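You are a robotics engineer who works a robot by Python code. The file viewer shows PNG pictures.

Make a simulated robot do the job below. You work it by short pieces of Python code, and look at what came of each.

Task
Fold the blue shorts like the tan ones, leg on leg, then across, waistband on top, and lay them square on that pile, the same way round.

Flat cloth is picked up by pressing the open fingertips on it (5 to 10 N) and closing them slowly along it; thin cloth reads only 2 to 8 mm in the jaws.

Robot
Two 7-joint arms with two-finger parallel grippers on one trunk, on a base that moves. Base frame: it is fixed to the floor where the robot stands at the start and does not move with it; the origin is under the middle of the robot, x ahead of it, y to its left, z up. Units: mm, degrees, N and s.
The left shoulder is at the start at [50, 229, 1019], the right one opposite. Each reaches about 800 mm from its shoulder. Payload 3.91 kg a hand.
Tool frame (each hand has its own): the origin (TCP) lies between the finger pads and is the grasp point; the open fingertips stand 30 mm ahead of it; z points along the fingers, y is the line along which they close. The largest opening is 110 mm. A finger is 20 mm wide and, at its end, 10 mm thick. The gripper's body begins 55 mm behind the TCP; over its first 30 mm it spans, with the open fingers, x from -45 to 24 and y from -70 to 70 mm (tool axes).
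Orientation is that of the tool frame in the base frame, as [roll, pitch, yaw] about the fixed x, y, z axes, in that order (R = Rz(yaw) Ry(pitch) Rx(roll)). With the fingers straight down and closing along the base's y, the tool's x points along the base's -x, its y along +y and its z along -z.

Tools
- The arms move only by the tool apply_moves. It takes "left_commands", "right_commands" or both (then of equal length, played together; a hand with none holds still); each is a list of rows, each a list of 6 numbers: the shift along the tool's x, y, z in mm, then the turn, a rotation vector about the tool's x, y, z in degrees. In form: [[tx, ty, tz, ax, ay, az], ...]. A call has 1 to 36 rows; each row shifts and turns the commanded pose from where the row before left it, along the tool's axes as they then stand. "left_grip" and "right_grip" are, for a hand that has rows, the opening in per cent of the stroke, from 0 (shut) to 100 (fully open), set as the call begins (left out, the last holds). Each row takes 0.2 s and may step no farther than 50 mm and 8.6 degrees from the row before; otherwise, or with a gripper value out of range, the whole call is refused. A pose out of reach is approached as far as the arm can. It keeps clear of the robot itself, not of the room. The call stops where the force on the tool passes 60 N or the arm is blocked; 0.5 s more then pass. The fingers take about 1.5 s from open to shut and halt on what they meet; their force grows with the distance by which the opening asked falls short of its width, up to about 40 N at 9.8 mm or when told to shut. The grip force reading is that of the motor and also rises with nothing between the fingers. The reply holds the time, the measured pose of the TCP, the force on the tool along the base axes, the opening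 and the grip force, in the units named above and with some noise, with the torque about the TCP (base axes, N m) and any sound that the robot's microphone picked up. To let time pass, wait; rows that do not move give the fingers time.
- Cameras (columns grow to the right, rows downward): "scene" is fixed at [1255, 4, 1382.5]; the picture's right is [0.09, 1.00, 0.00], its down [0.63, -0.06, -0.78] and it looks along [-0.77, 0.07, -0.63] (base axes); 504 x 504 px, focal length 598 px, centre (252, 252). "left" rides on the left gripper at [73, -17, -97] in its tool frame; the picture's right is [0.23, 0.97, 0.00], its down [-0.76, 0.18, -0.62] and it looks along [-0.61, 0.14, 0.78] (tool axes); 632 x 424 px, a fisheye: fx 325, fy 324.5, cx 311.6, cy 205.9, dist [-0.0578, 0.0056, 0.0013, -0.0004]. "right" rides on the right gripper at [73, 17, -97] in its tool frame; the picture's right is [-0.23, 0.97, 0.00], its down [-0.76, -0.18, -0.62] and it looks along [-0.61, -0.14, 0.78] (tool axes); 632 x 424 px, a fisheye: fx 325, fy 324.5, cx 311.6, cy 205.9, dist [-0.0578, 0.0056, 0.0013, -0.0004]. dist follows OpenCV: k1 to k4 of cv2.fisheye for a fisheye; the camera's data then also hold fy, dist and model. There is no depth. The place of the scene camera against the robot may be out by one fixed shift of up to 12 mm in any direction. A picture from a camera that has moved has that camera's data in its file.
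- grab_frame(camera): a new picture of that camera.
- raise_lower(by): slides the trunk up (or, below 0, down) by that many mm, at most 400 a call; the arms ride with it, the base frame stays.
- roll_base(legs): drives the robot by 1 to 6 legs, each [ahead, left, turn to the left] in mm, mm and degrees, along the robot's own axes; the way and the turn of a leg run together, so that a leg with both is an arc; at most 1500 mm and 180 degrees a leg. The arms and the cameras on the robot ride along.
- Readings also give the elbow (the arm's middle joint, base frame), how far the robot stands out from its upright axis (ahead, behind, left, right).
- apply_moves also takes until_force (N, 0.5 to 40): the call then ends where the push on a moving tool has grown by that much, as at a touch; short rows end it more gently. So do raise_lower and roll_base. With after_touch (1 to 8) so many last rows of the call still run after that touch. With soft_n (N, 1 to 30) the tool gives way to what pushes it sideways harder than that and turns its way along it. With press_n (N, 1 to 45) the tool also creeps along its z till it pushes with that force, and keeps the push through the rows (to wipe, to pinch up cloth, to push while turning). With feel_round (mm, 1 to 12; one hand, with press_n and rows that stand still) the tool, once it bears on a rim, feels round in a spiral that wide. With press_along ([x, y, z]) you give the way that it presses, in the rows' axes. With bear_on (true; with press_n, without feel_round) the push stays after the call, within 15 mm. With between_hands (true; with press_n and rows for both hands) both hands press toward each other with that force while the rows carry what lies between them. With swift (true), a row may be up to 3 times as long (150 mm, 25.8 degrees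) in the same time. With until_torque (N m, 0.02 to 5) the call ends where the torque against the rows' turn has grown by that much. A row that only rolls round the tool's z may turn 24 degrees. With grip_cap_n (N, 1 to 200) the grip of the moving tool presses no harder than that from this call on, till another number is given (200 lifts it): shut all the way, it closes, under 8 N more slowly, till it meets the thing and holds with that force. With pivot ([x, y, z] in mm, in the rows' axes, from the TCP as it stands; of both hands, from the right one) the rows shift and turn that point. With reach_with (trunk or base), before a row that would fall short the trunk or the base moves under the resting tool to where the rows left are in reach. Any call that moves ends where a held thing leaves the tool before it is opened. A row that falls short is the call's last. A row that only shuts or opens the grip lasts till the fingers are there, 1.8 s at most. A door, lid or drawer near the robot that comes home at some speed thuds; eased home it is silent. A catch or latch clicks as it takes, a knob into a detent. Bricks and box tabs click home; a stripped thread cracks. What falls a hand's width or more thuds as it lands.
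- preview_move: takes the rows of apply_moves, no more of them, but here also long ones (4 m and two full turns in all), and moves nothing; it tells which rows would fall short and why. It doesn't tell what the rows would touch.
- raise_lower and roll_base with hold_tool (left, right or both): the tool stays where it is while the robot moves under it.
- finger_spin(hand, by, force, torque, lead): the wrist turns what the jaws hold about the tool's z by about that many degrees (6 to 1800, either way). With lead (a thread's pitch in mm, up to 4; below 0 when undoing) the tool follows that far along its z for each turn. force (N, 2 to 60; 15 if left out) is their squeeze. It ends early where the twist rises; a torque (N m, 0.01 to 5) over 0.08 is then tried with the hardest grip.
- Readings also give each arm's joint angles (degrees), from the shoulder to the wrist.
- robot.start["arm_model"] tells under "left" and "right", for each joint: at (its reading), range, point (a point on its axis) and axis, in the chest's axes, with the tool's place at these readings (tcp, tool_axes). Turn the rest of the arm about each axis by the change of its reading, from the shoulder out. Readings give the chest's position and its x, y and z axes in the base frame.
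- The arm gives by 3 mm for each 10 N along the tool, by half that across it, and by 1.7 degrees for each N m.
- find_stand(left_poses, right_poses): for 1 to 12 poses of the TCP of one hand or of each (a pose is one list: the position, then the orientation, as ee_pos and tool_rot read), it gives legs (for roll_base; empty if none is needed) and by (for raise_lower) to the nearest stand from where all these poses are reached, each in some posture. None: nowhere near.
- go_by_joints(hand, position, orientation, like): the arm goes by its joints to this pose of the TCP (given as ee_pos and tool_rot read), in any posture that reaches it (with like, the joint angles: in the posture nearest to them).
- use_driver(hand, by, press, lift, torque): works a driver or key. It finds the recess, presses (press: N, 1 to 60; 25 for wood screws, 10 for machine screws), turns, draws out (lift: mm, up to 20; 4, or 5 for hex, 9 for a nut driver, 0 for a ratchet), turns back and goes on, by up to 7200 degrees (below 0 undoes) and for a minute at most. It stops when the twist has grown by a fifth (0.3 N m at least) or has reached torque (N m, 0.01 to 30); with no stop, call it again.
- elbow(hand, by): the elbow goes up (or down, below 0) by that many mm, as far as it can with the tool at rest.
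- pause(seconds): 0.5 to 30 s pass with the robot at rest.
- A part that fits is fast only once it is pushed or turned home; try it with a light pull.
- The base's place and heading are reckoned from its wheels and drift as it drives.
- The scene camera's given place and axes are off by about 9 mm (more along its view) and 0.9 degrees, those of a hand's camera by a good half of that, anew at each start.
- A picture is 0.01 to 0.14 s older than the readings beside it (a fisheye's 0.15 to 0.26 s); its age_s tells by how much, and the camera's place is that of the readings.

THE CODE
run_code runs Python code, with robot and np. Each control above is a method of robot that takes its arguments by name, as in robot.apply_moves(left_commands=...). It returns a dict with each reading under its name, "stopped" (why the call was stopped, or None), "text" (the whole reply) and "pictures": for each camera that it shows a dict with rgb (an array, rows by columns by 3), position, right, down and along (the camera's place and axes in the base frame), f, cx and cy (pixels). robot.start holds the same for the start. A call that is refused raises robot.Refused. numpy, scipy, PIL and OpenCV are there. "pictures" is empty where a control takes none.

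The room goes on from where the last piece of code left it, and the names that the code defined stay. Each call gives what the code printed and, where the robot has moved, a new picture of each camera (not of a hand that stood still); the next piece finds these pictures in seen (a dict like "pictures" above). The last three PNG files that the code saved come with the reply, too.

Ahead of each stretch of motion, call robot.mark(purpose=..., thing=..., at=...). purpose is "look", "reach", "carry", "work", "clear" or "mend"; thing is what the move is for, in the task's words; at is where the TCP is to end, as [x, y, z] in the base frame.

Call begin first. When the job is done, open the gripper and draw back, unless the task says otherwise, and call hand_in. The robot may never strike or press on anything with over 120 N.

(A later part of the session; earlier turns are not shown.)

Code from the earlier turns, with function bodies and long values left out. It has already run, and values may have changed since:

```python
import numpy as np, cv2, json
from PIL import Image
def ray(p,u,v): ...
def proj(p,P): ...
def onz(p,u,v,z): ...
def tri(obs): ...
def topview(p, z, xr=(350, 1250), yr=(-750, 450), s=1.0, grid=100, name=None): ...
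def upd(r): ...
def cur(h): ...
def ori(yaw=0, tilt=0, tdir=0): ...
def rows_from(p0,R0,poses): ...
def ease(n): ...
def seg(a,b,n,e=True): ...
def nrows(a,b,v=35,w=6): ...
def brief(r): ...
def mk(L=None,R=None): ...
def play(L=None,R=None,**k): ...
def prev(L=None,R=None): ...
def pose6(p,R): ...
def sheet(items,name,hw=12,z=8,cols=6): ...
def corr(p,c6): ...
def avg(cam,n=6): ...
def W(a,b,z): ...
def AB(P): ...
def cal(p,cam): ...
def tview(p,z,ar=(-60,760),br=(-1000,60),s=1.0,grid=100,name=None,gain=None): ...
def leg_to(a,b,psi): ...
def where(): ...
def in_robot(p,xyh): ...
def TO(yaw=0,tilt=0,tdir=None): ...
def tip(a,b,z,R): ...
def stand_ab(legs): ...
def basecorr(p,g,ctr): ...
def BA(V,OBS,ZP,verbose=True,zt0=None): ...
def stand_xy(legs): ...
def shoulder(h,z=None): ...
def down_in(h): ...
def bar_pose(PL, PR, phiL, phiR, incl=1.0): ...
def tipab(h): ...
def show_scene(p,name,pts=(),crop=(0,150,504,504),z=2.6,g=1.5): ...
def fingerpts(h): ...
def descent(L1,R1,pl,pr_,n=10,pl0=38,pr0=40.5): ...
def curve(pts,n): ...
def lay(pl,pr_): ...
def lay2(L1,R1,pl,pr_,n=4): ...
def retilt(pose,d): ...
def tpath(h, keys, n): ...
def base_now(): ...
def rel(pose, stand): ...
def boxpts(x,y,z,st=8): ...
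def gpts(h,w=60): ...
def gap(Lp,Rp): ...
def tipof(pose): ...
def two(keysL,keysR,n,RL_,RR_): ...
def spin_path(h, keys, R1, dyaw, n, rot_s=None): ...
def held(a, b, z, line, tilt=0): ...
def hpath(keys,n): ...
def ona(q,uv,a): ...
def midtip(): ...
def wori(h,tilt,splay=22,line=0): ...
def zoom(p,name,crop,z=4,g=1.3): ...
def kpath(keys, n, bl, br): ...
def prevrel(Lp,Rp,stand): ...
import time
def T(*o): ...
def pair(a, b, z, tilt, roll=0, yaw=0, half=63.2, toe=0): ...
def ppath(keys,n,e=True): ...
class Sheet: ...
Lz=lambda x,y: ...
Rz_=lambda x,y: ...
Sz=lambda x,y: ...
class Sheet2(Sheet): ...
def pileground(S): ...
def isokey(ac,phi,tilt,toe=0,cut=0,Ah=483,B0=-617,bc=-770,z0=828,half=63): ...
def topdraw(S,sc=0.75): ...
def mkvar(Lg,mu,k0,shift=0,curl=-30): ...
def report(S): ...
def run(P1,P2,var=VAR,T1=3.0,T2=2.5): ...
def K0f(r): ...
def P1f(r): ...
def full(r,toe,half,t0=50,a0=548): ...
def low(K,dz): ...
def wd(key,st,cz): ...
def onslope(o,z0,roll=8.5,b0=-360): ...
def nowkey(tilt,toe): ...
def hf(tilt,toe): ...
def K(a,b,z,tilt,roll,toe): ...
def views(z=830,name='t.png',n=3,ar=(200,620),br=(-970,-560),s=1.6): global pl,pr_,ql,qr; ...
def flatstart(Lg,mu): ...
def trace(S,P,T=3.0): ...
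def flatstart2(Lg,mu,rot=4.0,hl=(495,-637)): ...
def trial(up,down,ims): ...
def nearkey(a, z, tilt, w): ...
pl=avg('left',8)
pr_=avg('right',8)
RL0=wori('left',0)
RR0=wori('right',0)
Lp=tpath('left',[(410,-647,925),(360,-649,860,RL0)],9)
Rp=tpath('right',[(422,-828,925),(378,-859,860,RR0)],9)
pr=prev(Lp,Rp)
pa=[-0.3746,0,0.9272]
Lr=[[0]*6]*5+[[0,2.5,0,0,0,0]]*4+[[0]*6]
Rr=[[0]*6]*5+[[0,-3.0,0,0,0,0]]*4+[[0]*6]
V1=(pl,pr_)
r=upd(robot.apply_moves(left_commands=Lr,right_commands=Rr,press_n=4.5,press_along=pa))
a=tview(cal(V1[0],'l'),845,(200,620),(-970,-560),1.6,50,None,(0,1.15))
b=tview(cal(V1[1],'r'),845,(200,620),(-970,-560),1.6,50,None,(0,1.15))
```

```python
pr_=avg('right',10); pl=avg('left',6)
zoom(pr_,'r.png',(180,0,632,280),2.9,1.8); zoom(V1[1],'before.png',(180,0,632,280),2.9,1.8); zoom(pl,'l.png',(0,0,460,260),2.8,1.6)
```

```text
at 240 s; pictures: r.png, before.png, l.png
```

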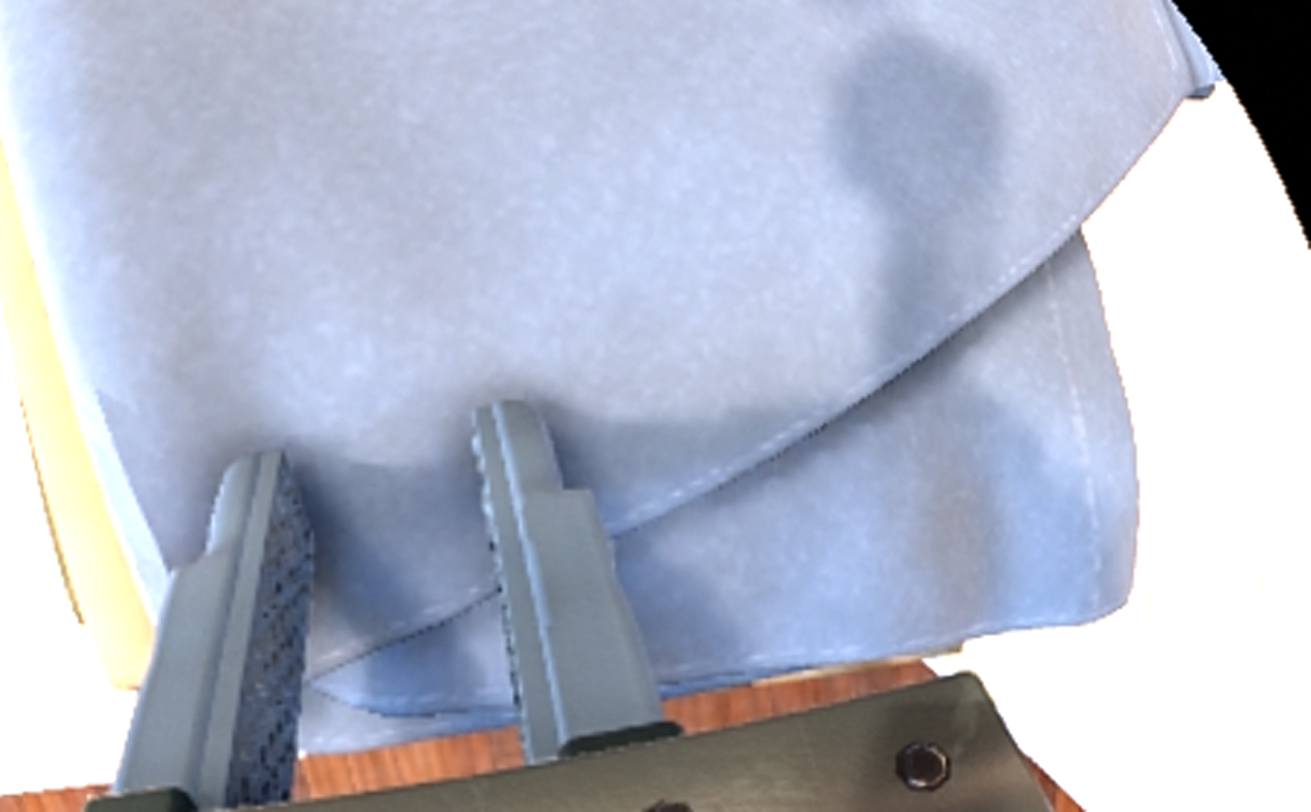

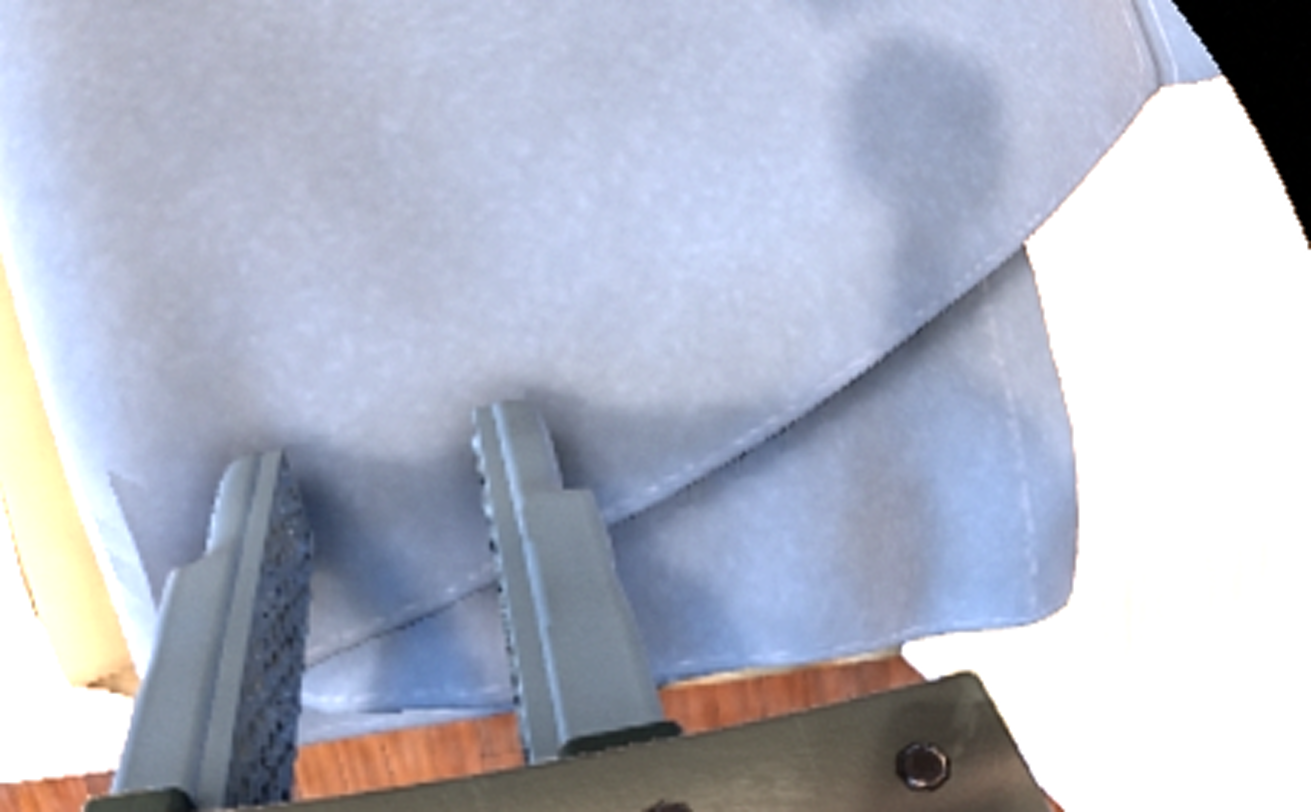

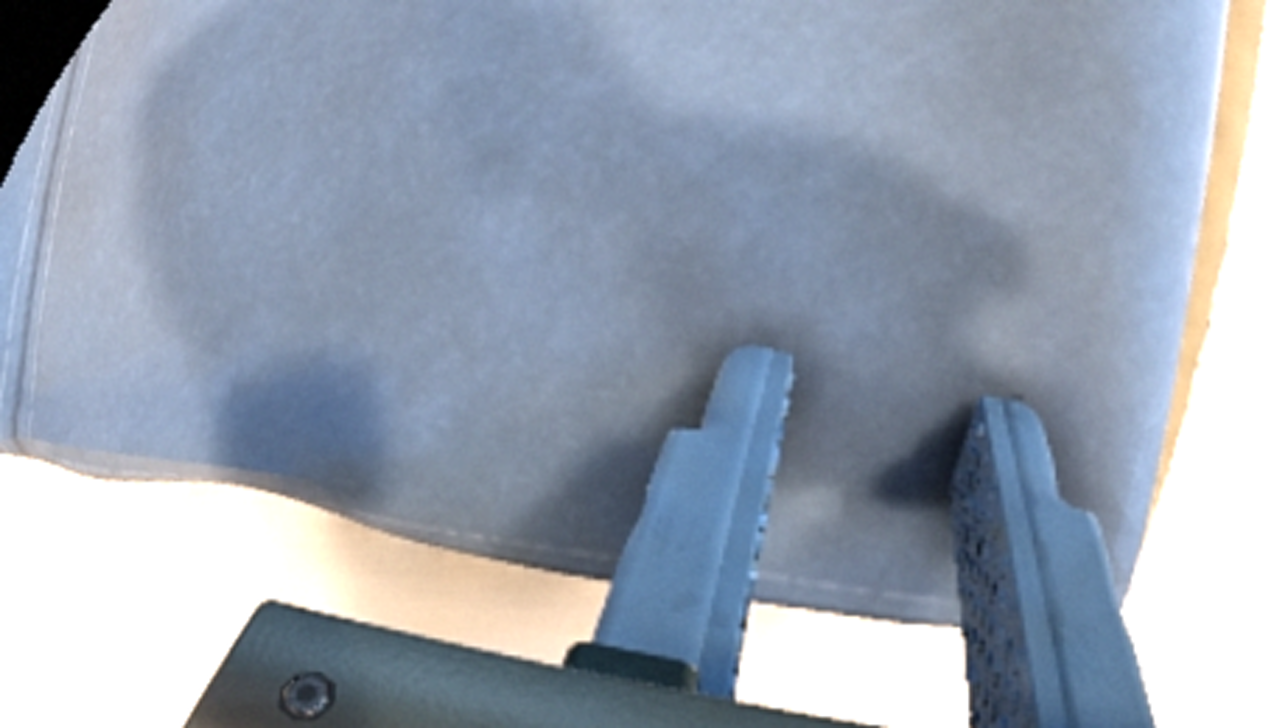

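```python
robot.mark(purpose='mend',thing='blue shorts',at=W(319,-754,875).tolist())
Lr=[[0,22/7,0,0,0,0]]*7+[[0]*6]
Rr=[[0,-26/7,0,0,0,0]]*7+[[0]*6]
r=upd(robot.apply_moves(left_commands=Lr,right_commands=Rr,press_n=4.0,press_along=pa)); brief(r); print(tipab('left'),tipab('right'))
views(845,'t.png',4,(200,620),(-970,-560),1.6); zoom(pr_,'r.png',(150,0,632,300),2.7,1.6)
```

```text
t 241.6 stopped None
  left [950.2, -285.8, 877.2] [-179.8, -21.9, -78.6] F [2.9, 0.4, 4.1] w 29.1 g 0.0 elb [752.9, 16.9, 1102.1]
  right [1003.7, -511.4, 875.5] [179.5, -22.1, 101.4] F [2.0, 0.5, 4.1] w 29.8 g 0.1 elb [790.0, -780.0, 1041.1]
[ 315.23675132 -650.12034047  849.36508196] [ 323.61203393 -859.3540228   847.70519945]
at 242 s; pictures: scene, right, left, t.png, r.png
```

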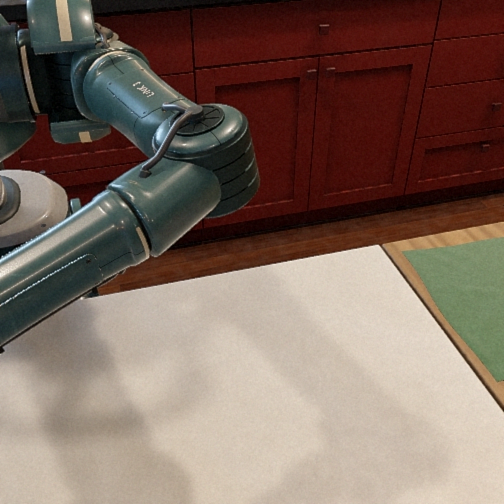

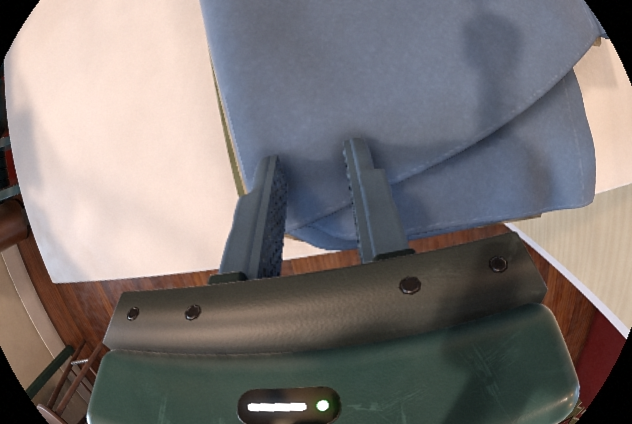

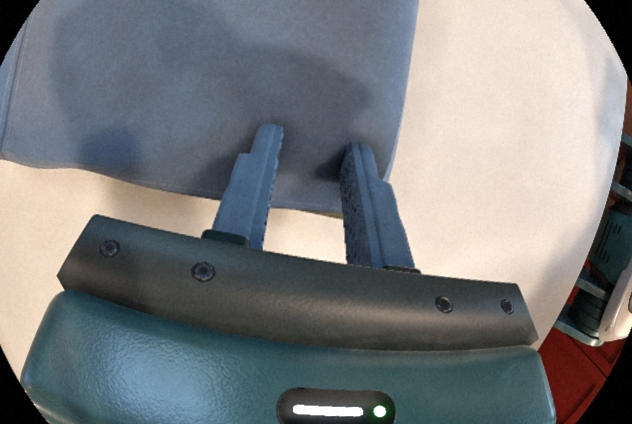

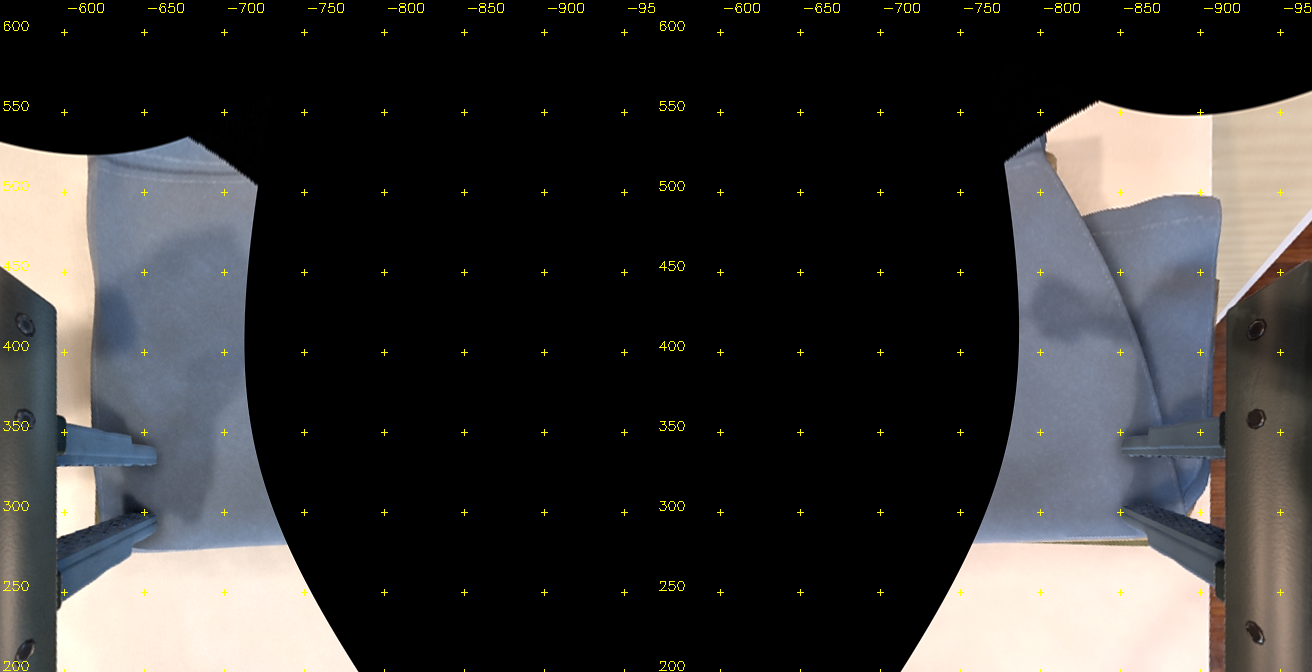

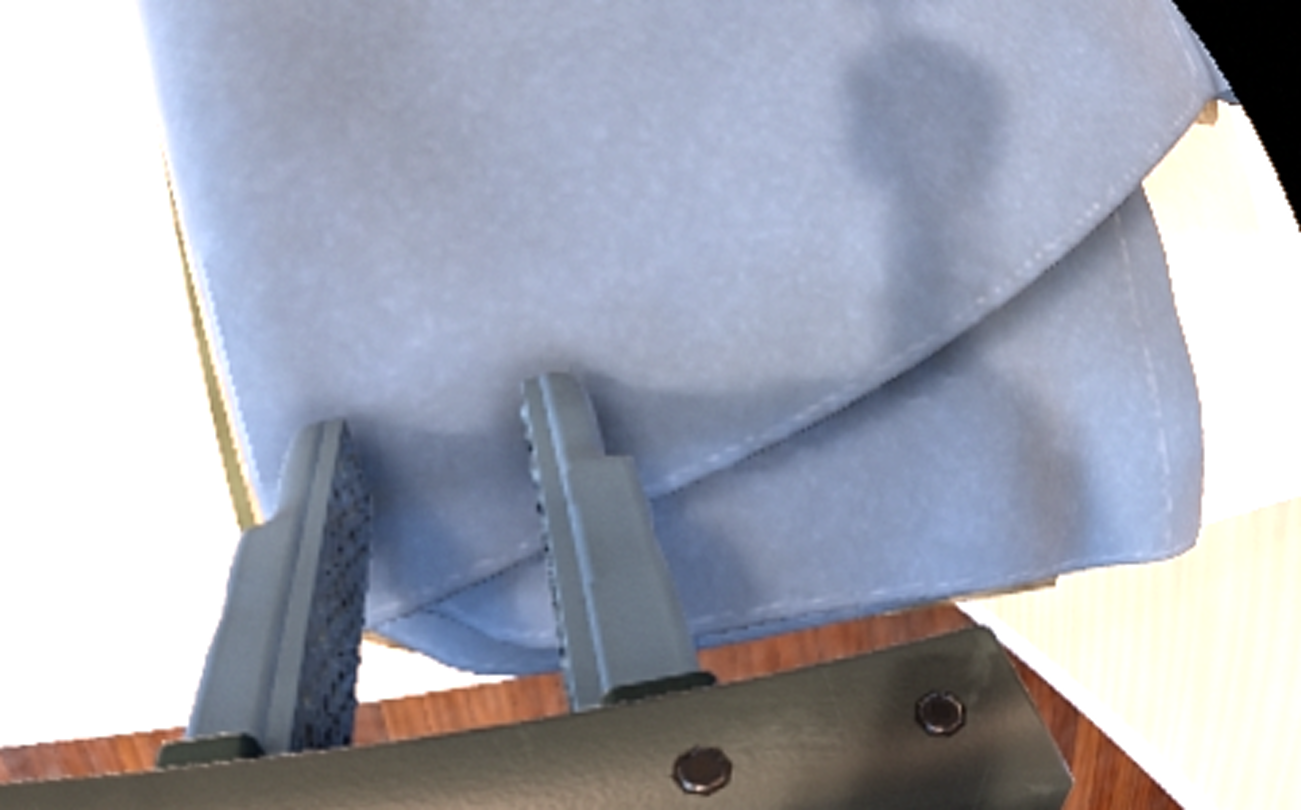

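```python
robot.mark(purpose='clear',thing='blue shorts',at=W(262,-750,1130).tolist())
tl,tr=tipab('left'),tipab('right')
La=[tip(tl[0]+0.5,tl[1],tl[2]+d,RL0) for d in(4,14,30)]; Ra=[tip(tr[0]+0.5,tr[1],tr[2]+d,RR0) for d in(4,14,30)]
Lb=seg(La[-1],tip(268,-606,1105,wori('left',15)),9); Rb=seg(Ra[-1],tip(268,-888,1105,wori('right',15)),9)
pr=prev(La+Lb,Ra+Rb)
if 'every row' in pr['text']:
    r=play(La,Ra)
    r=play(Lb,Rb,left_grip=100,right_grip=100); where()
    views(842,'t.png',8,(200,620),(-970,-560),1.6)
    zoom(pl,'l.png',(130,0,480,260),3.2,1.5); zoom(pr_,'r.png',(170,0,520,300),3.2,1.5)
```

```text
every row is in reach
t 242.8 stopped None
  left [949.5, -285.7, 905.2] [179.4, -22.2, -78.3] F [-0.3, -0.5, -0.5] w 29.4 g 0.1 elb [750.9, 19.0, 1113.1]
  right [1004.4, -511.1, 904.4] [-179.8, -21.8, 101.7] F [0.1, 0.3, 0.5] w 29.8 g 0.1 elb [794.0, -777.0, 1051.1]
t 245.0 stopped None
  left [887.8, -252.8, 1131.8] [-163.8, -20.9, -84.9] F [0.0, -0.3, -0.5] w 109.7 g 0.1 elb [684.1, 57.9, 1222.9]
  right [948.3, -550.9, 1131.2] [164.3, -21.1, 107.0] F [0.3, -0.3, 0.1] w 110.0 g 0.2 elb [759.0, -813.0, 1125.1]
base a,b,psi [-170.5 -620.4] -1.7 chest z 1083.8 stands out [510.0, 300.0, 440.0, 560.0]
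  left tip [ 267.6 -605.5 1104.9] joints [120.8, 33.2, -87.0, 101.7, -68.0, 78.3, -18.6]
  right tip [ 268.3 -887.4 1104.3] joints [100.9, 60.3, -62.5, 99.1, -70.0, 99.9, -47.7]
at 245 s; pictures: scene, right, left, t.png, l.png, r.png
```

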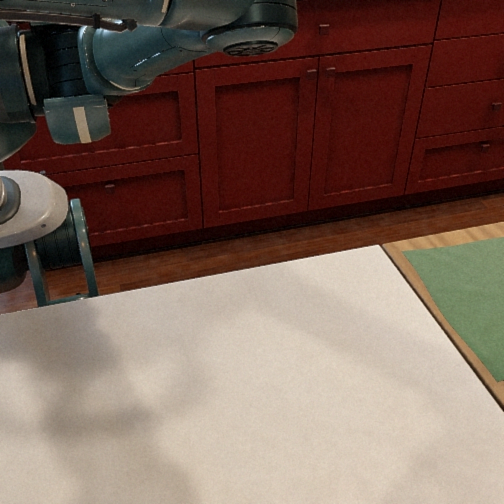

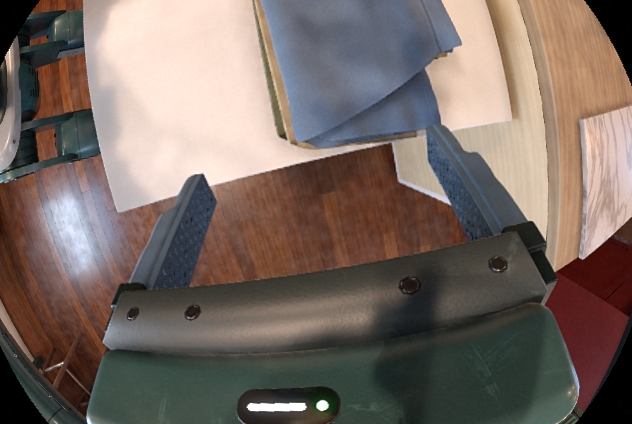

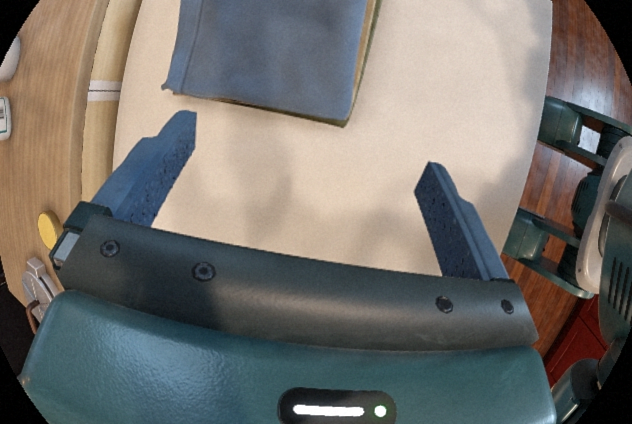

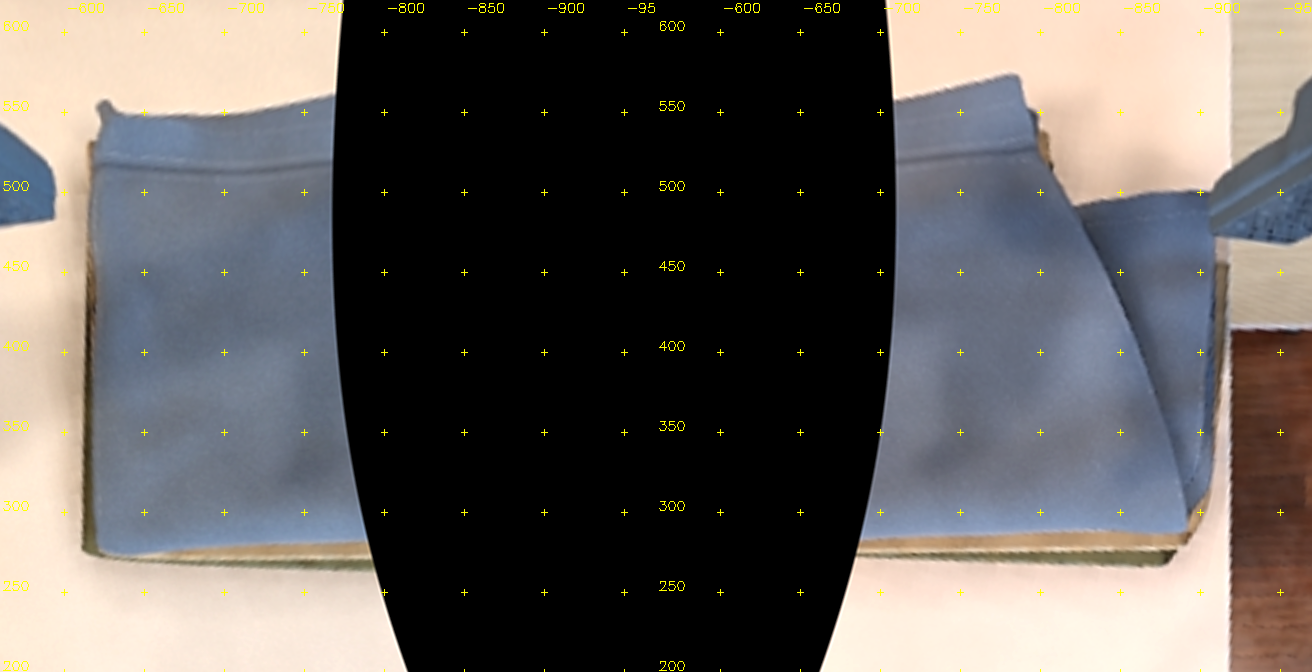

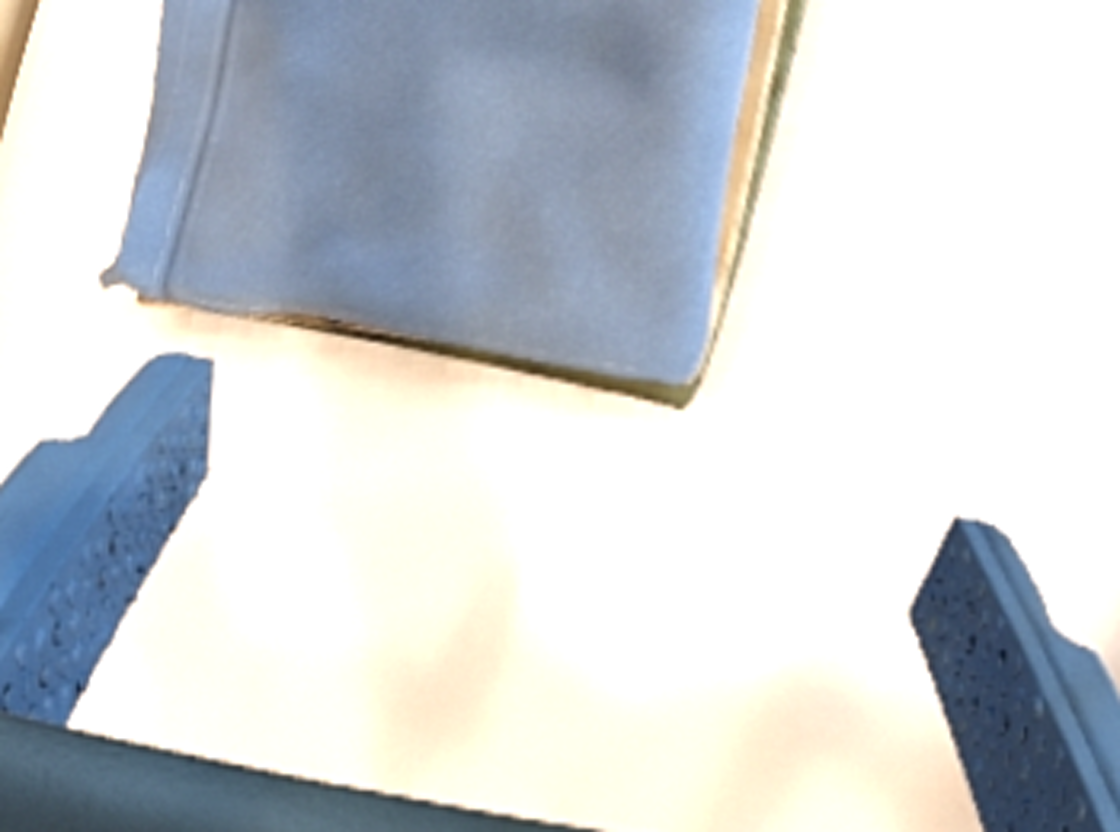

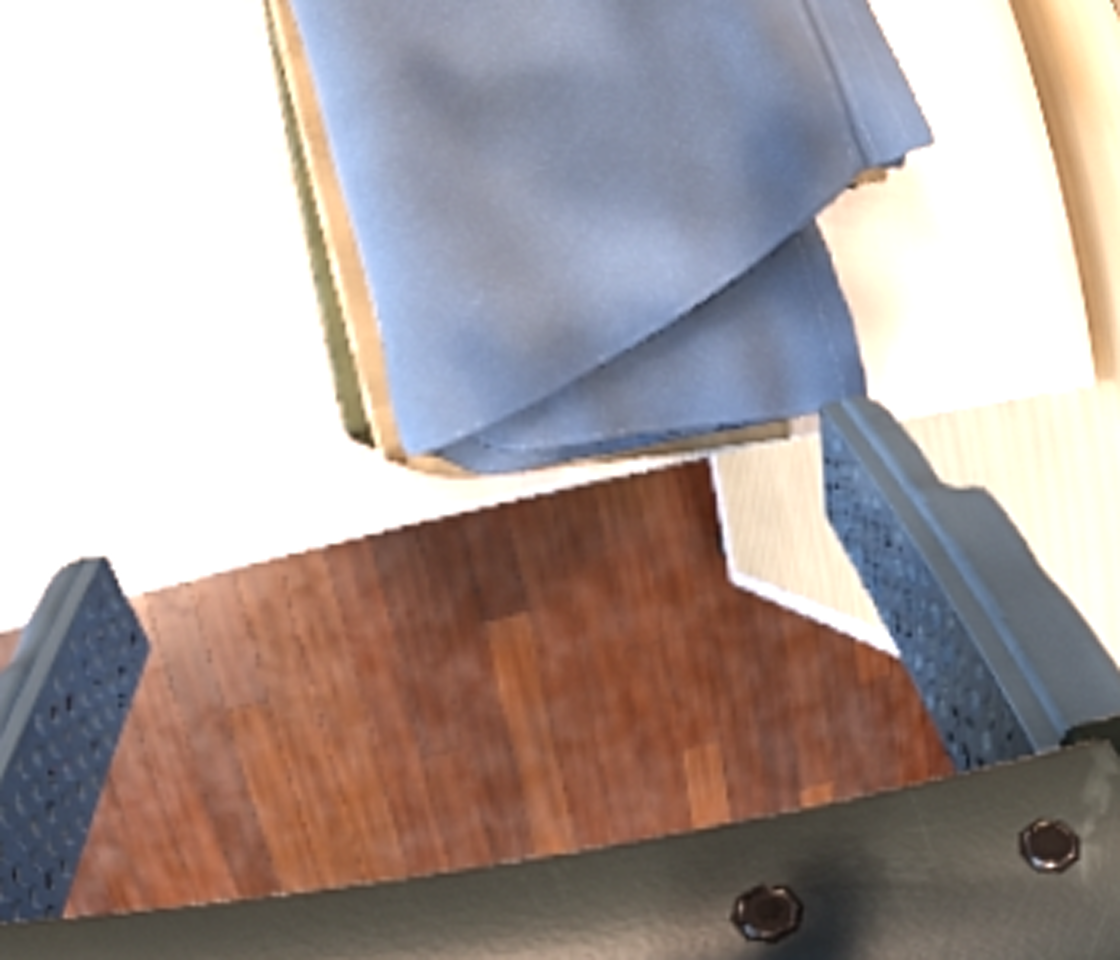

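```python
time.sleep(2.0)
old=(pl['rgb'].astype(float),pr_['rgb'].astype(float))
pl=avg('left',6); pr_=avg('right',6); ql=cal(pl,'l'); qr=cal(pr_,'r')
print('change',[float(np.percentile(cv2.GaussianBlur(np.abs(o-n['rgb']).mean(2),(0,0),1.5)[0:170,150:470],99.9).round(1)) for o,n in zip(old,(pl,pr_))])
ar,br,s=(220,610),(-960,-570),2.2
a=tview(ql,845,ar,br,s,0,None,(0,1.25)); b=tview(qr,845,ar,br,s,0,None,(0,1.25))
k=int((br[1]+735)*s); im=np.hstack([a[:,:k],b[:,k:]]).copy()
out=np.array([(279,-622),(546,-615),(547,-806),(505,-810),(479,-831),(479,-906),(466,-906),(466,-924),(280,-903)],float)
cv2.polylines(im,[np.c_[(br[1]-out[:,1])*s,(ar[1]-out[:,0])*s].astype(np.int32)],True,(255,255,0),1,cv2.LINE_AA)
Image.fromarray(im).save('t.png'); where()
```

```text
change [1.9, 5.7]
base a,b,psi [-170.5 -620.4] -1.7 chest z 1083.8 stands out [510.0, 300.0, 440.0, 560.0]
  left tip [ 267.6 -605.5 1104.9] joints [120.8, 33.2, -87.0, 101.7, -68.0, 78.3, -18.6]
  right tip [ 268.3 -887.4 1104.3] joints [100.9, 60.3, -62.5, 99.1, -70.0, 99.9, -47.7]
at 245 s; pictures: t.png
```

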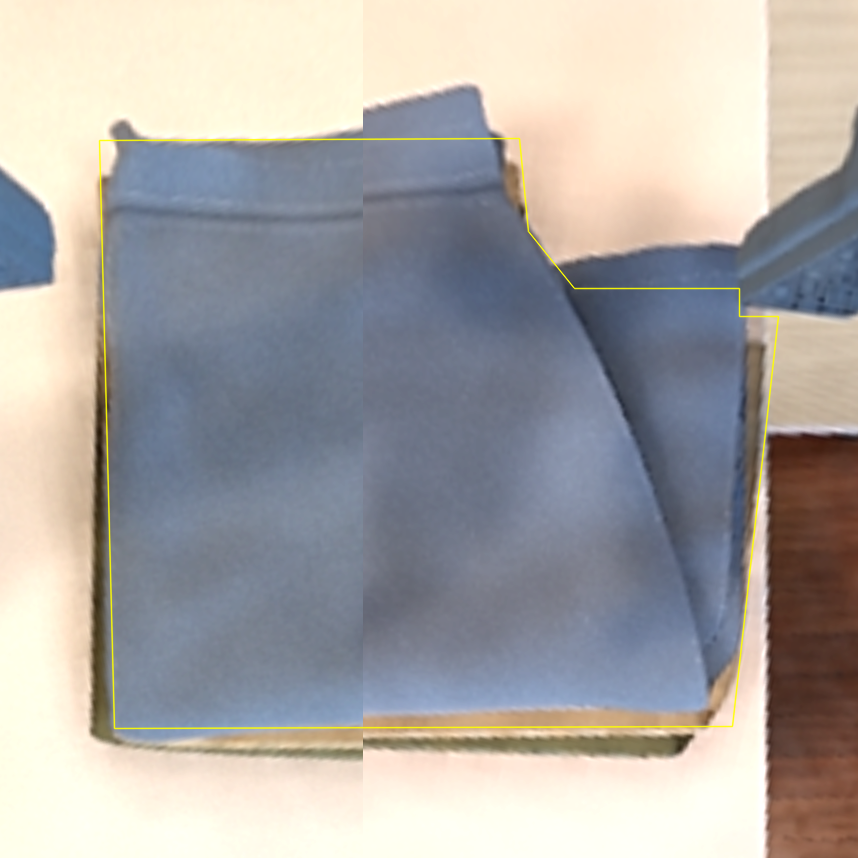

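Request:
hand_in()

```text
Handed in.
```

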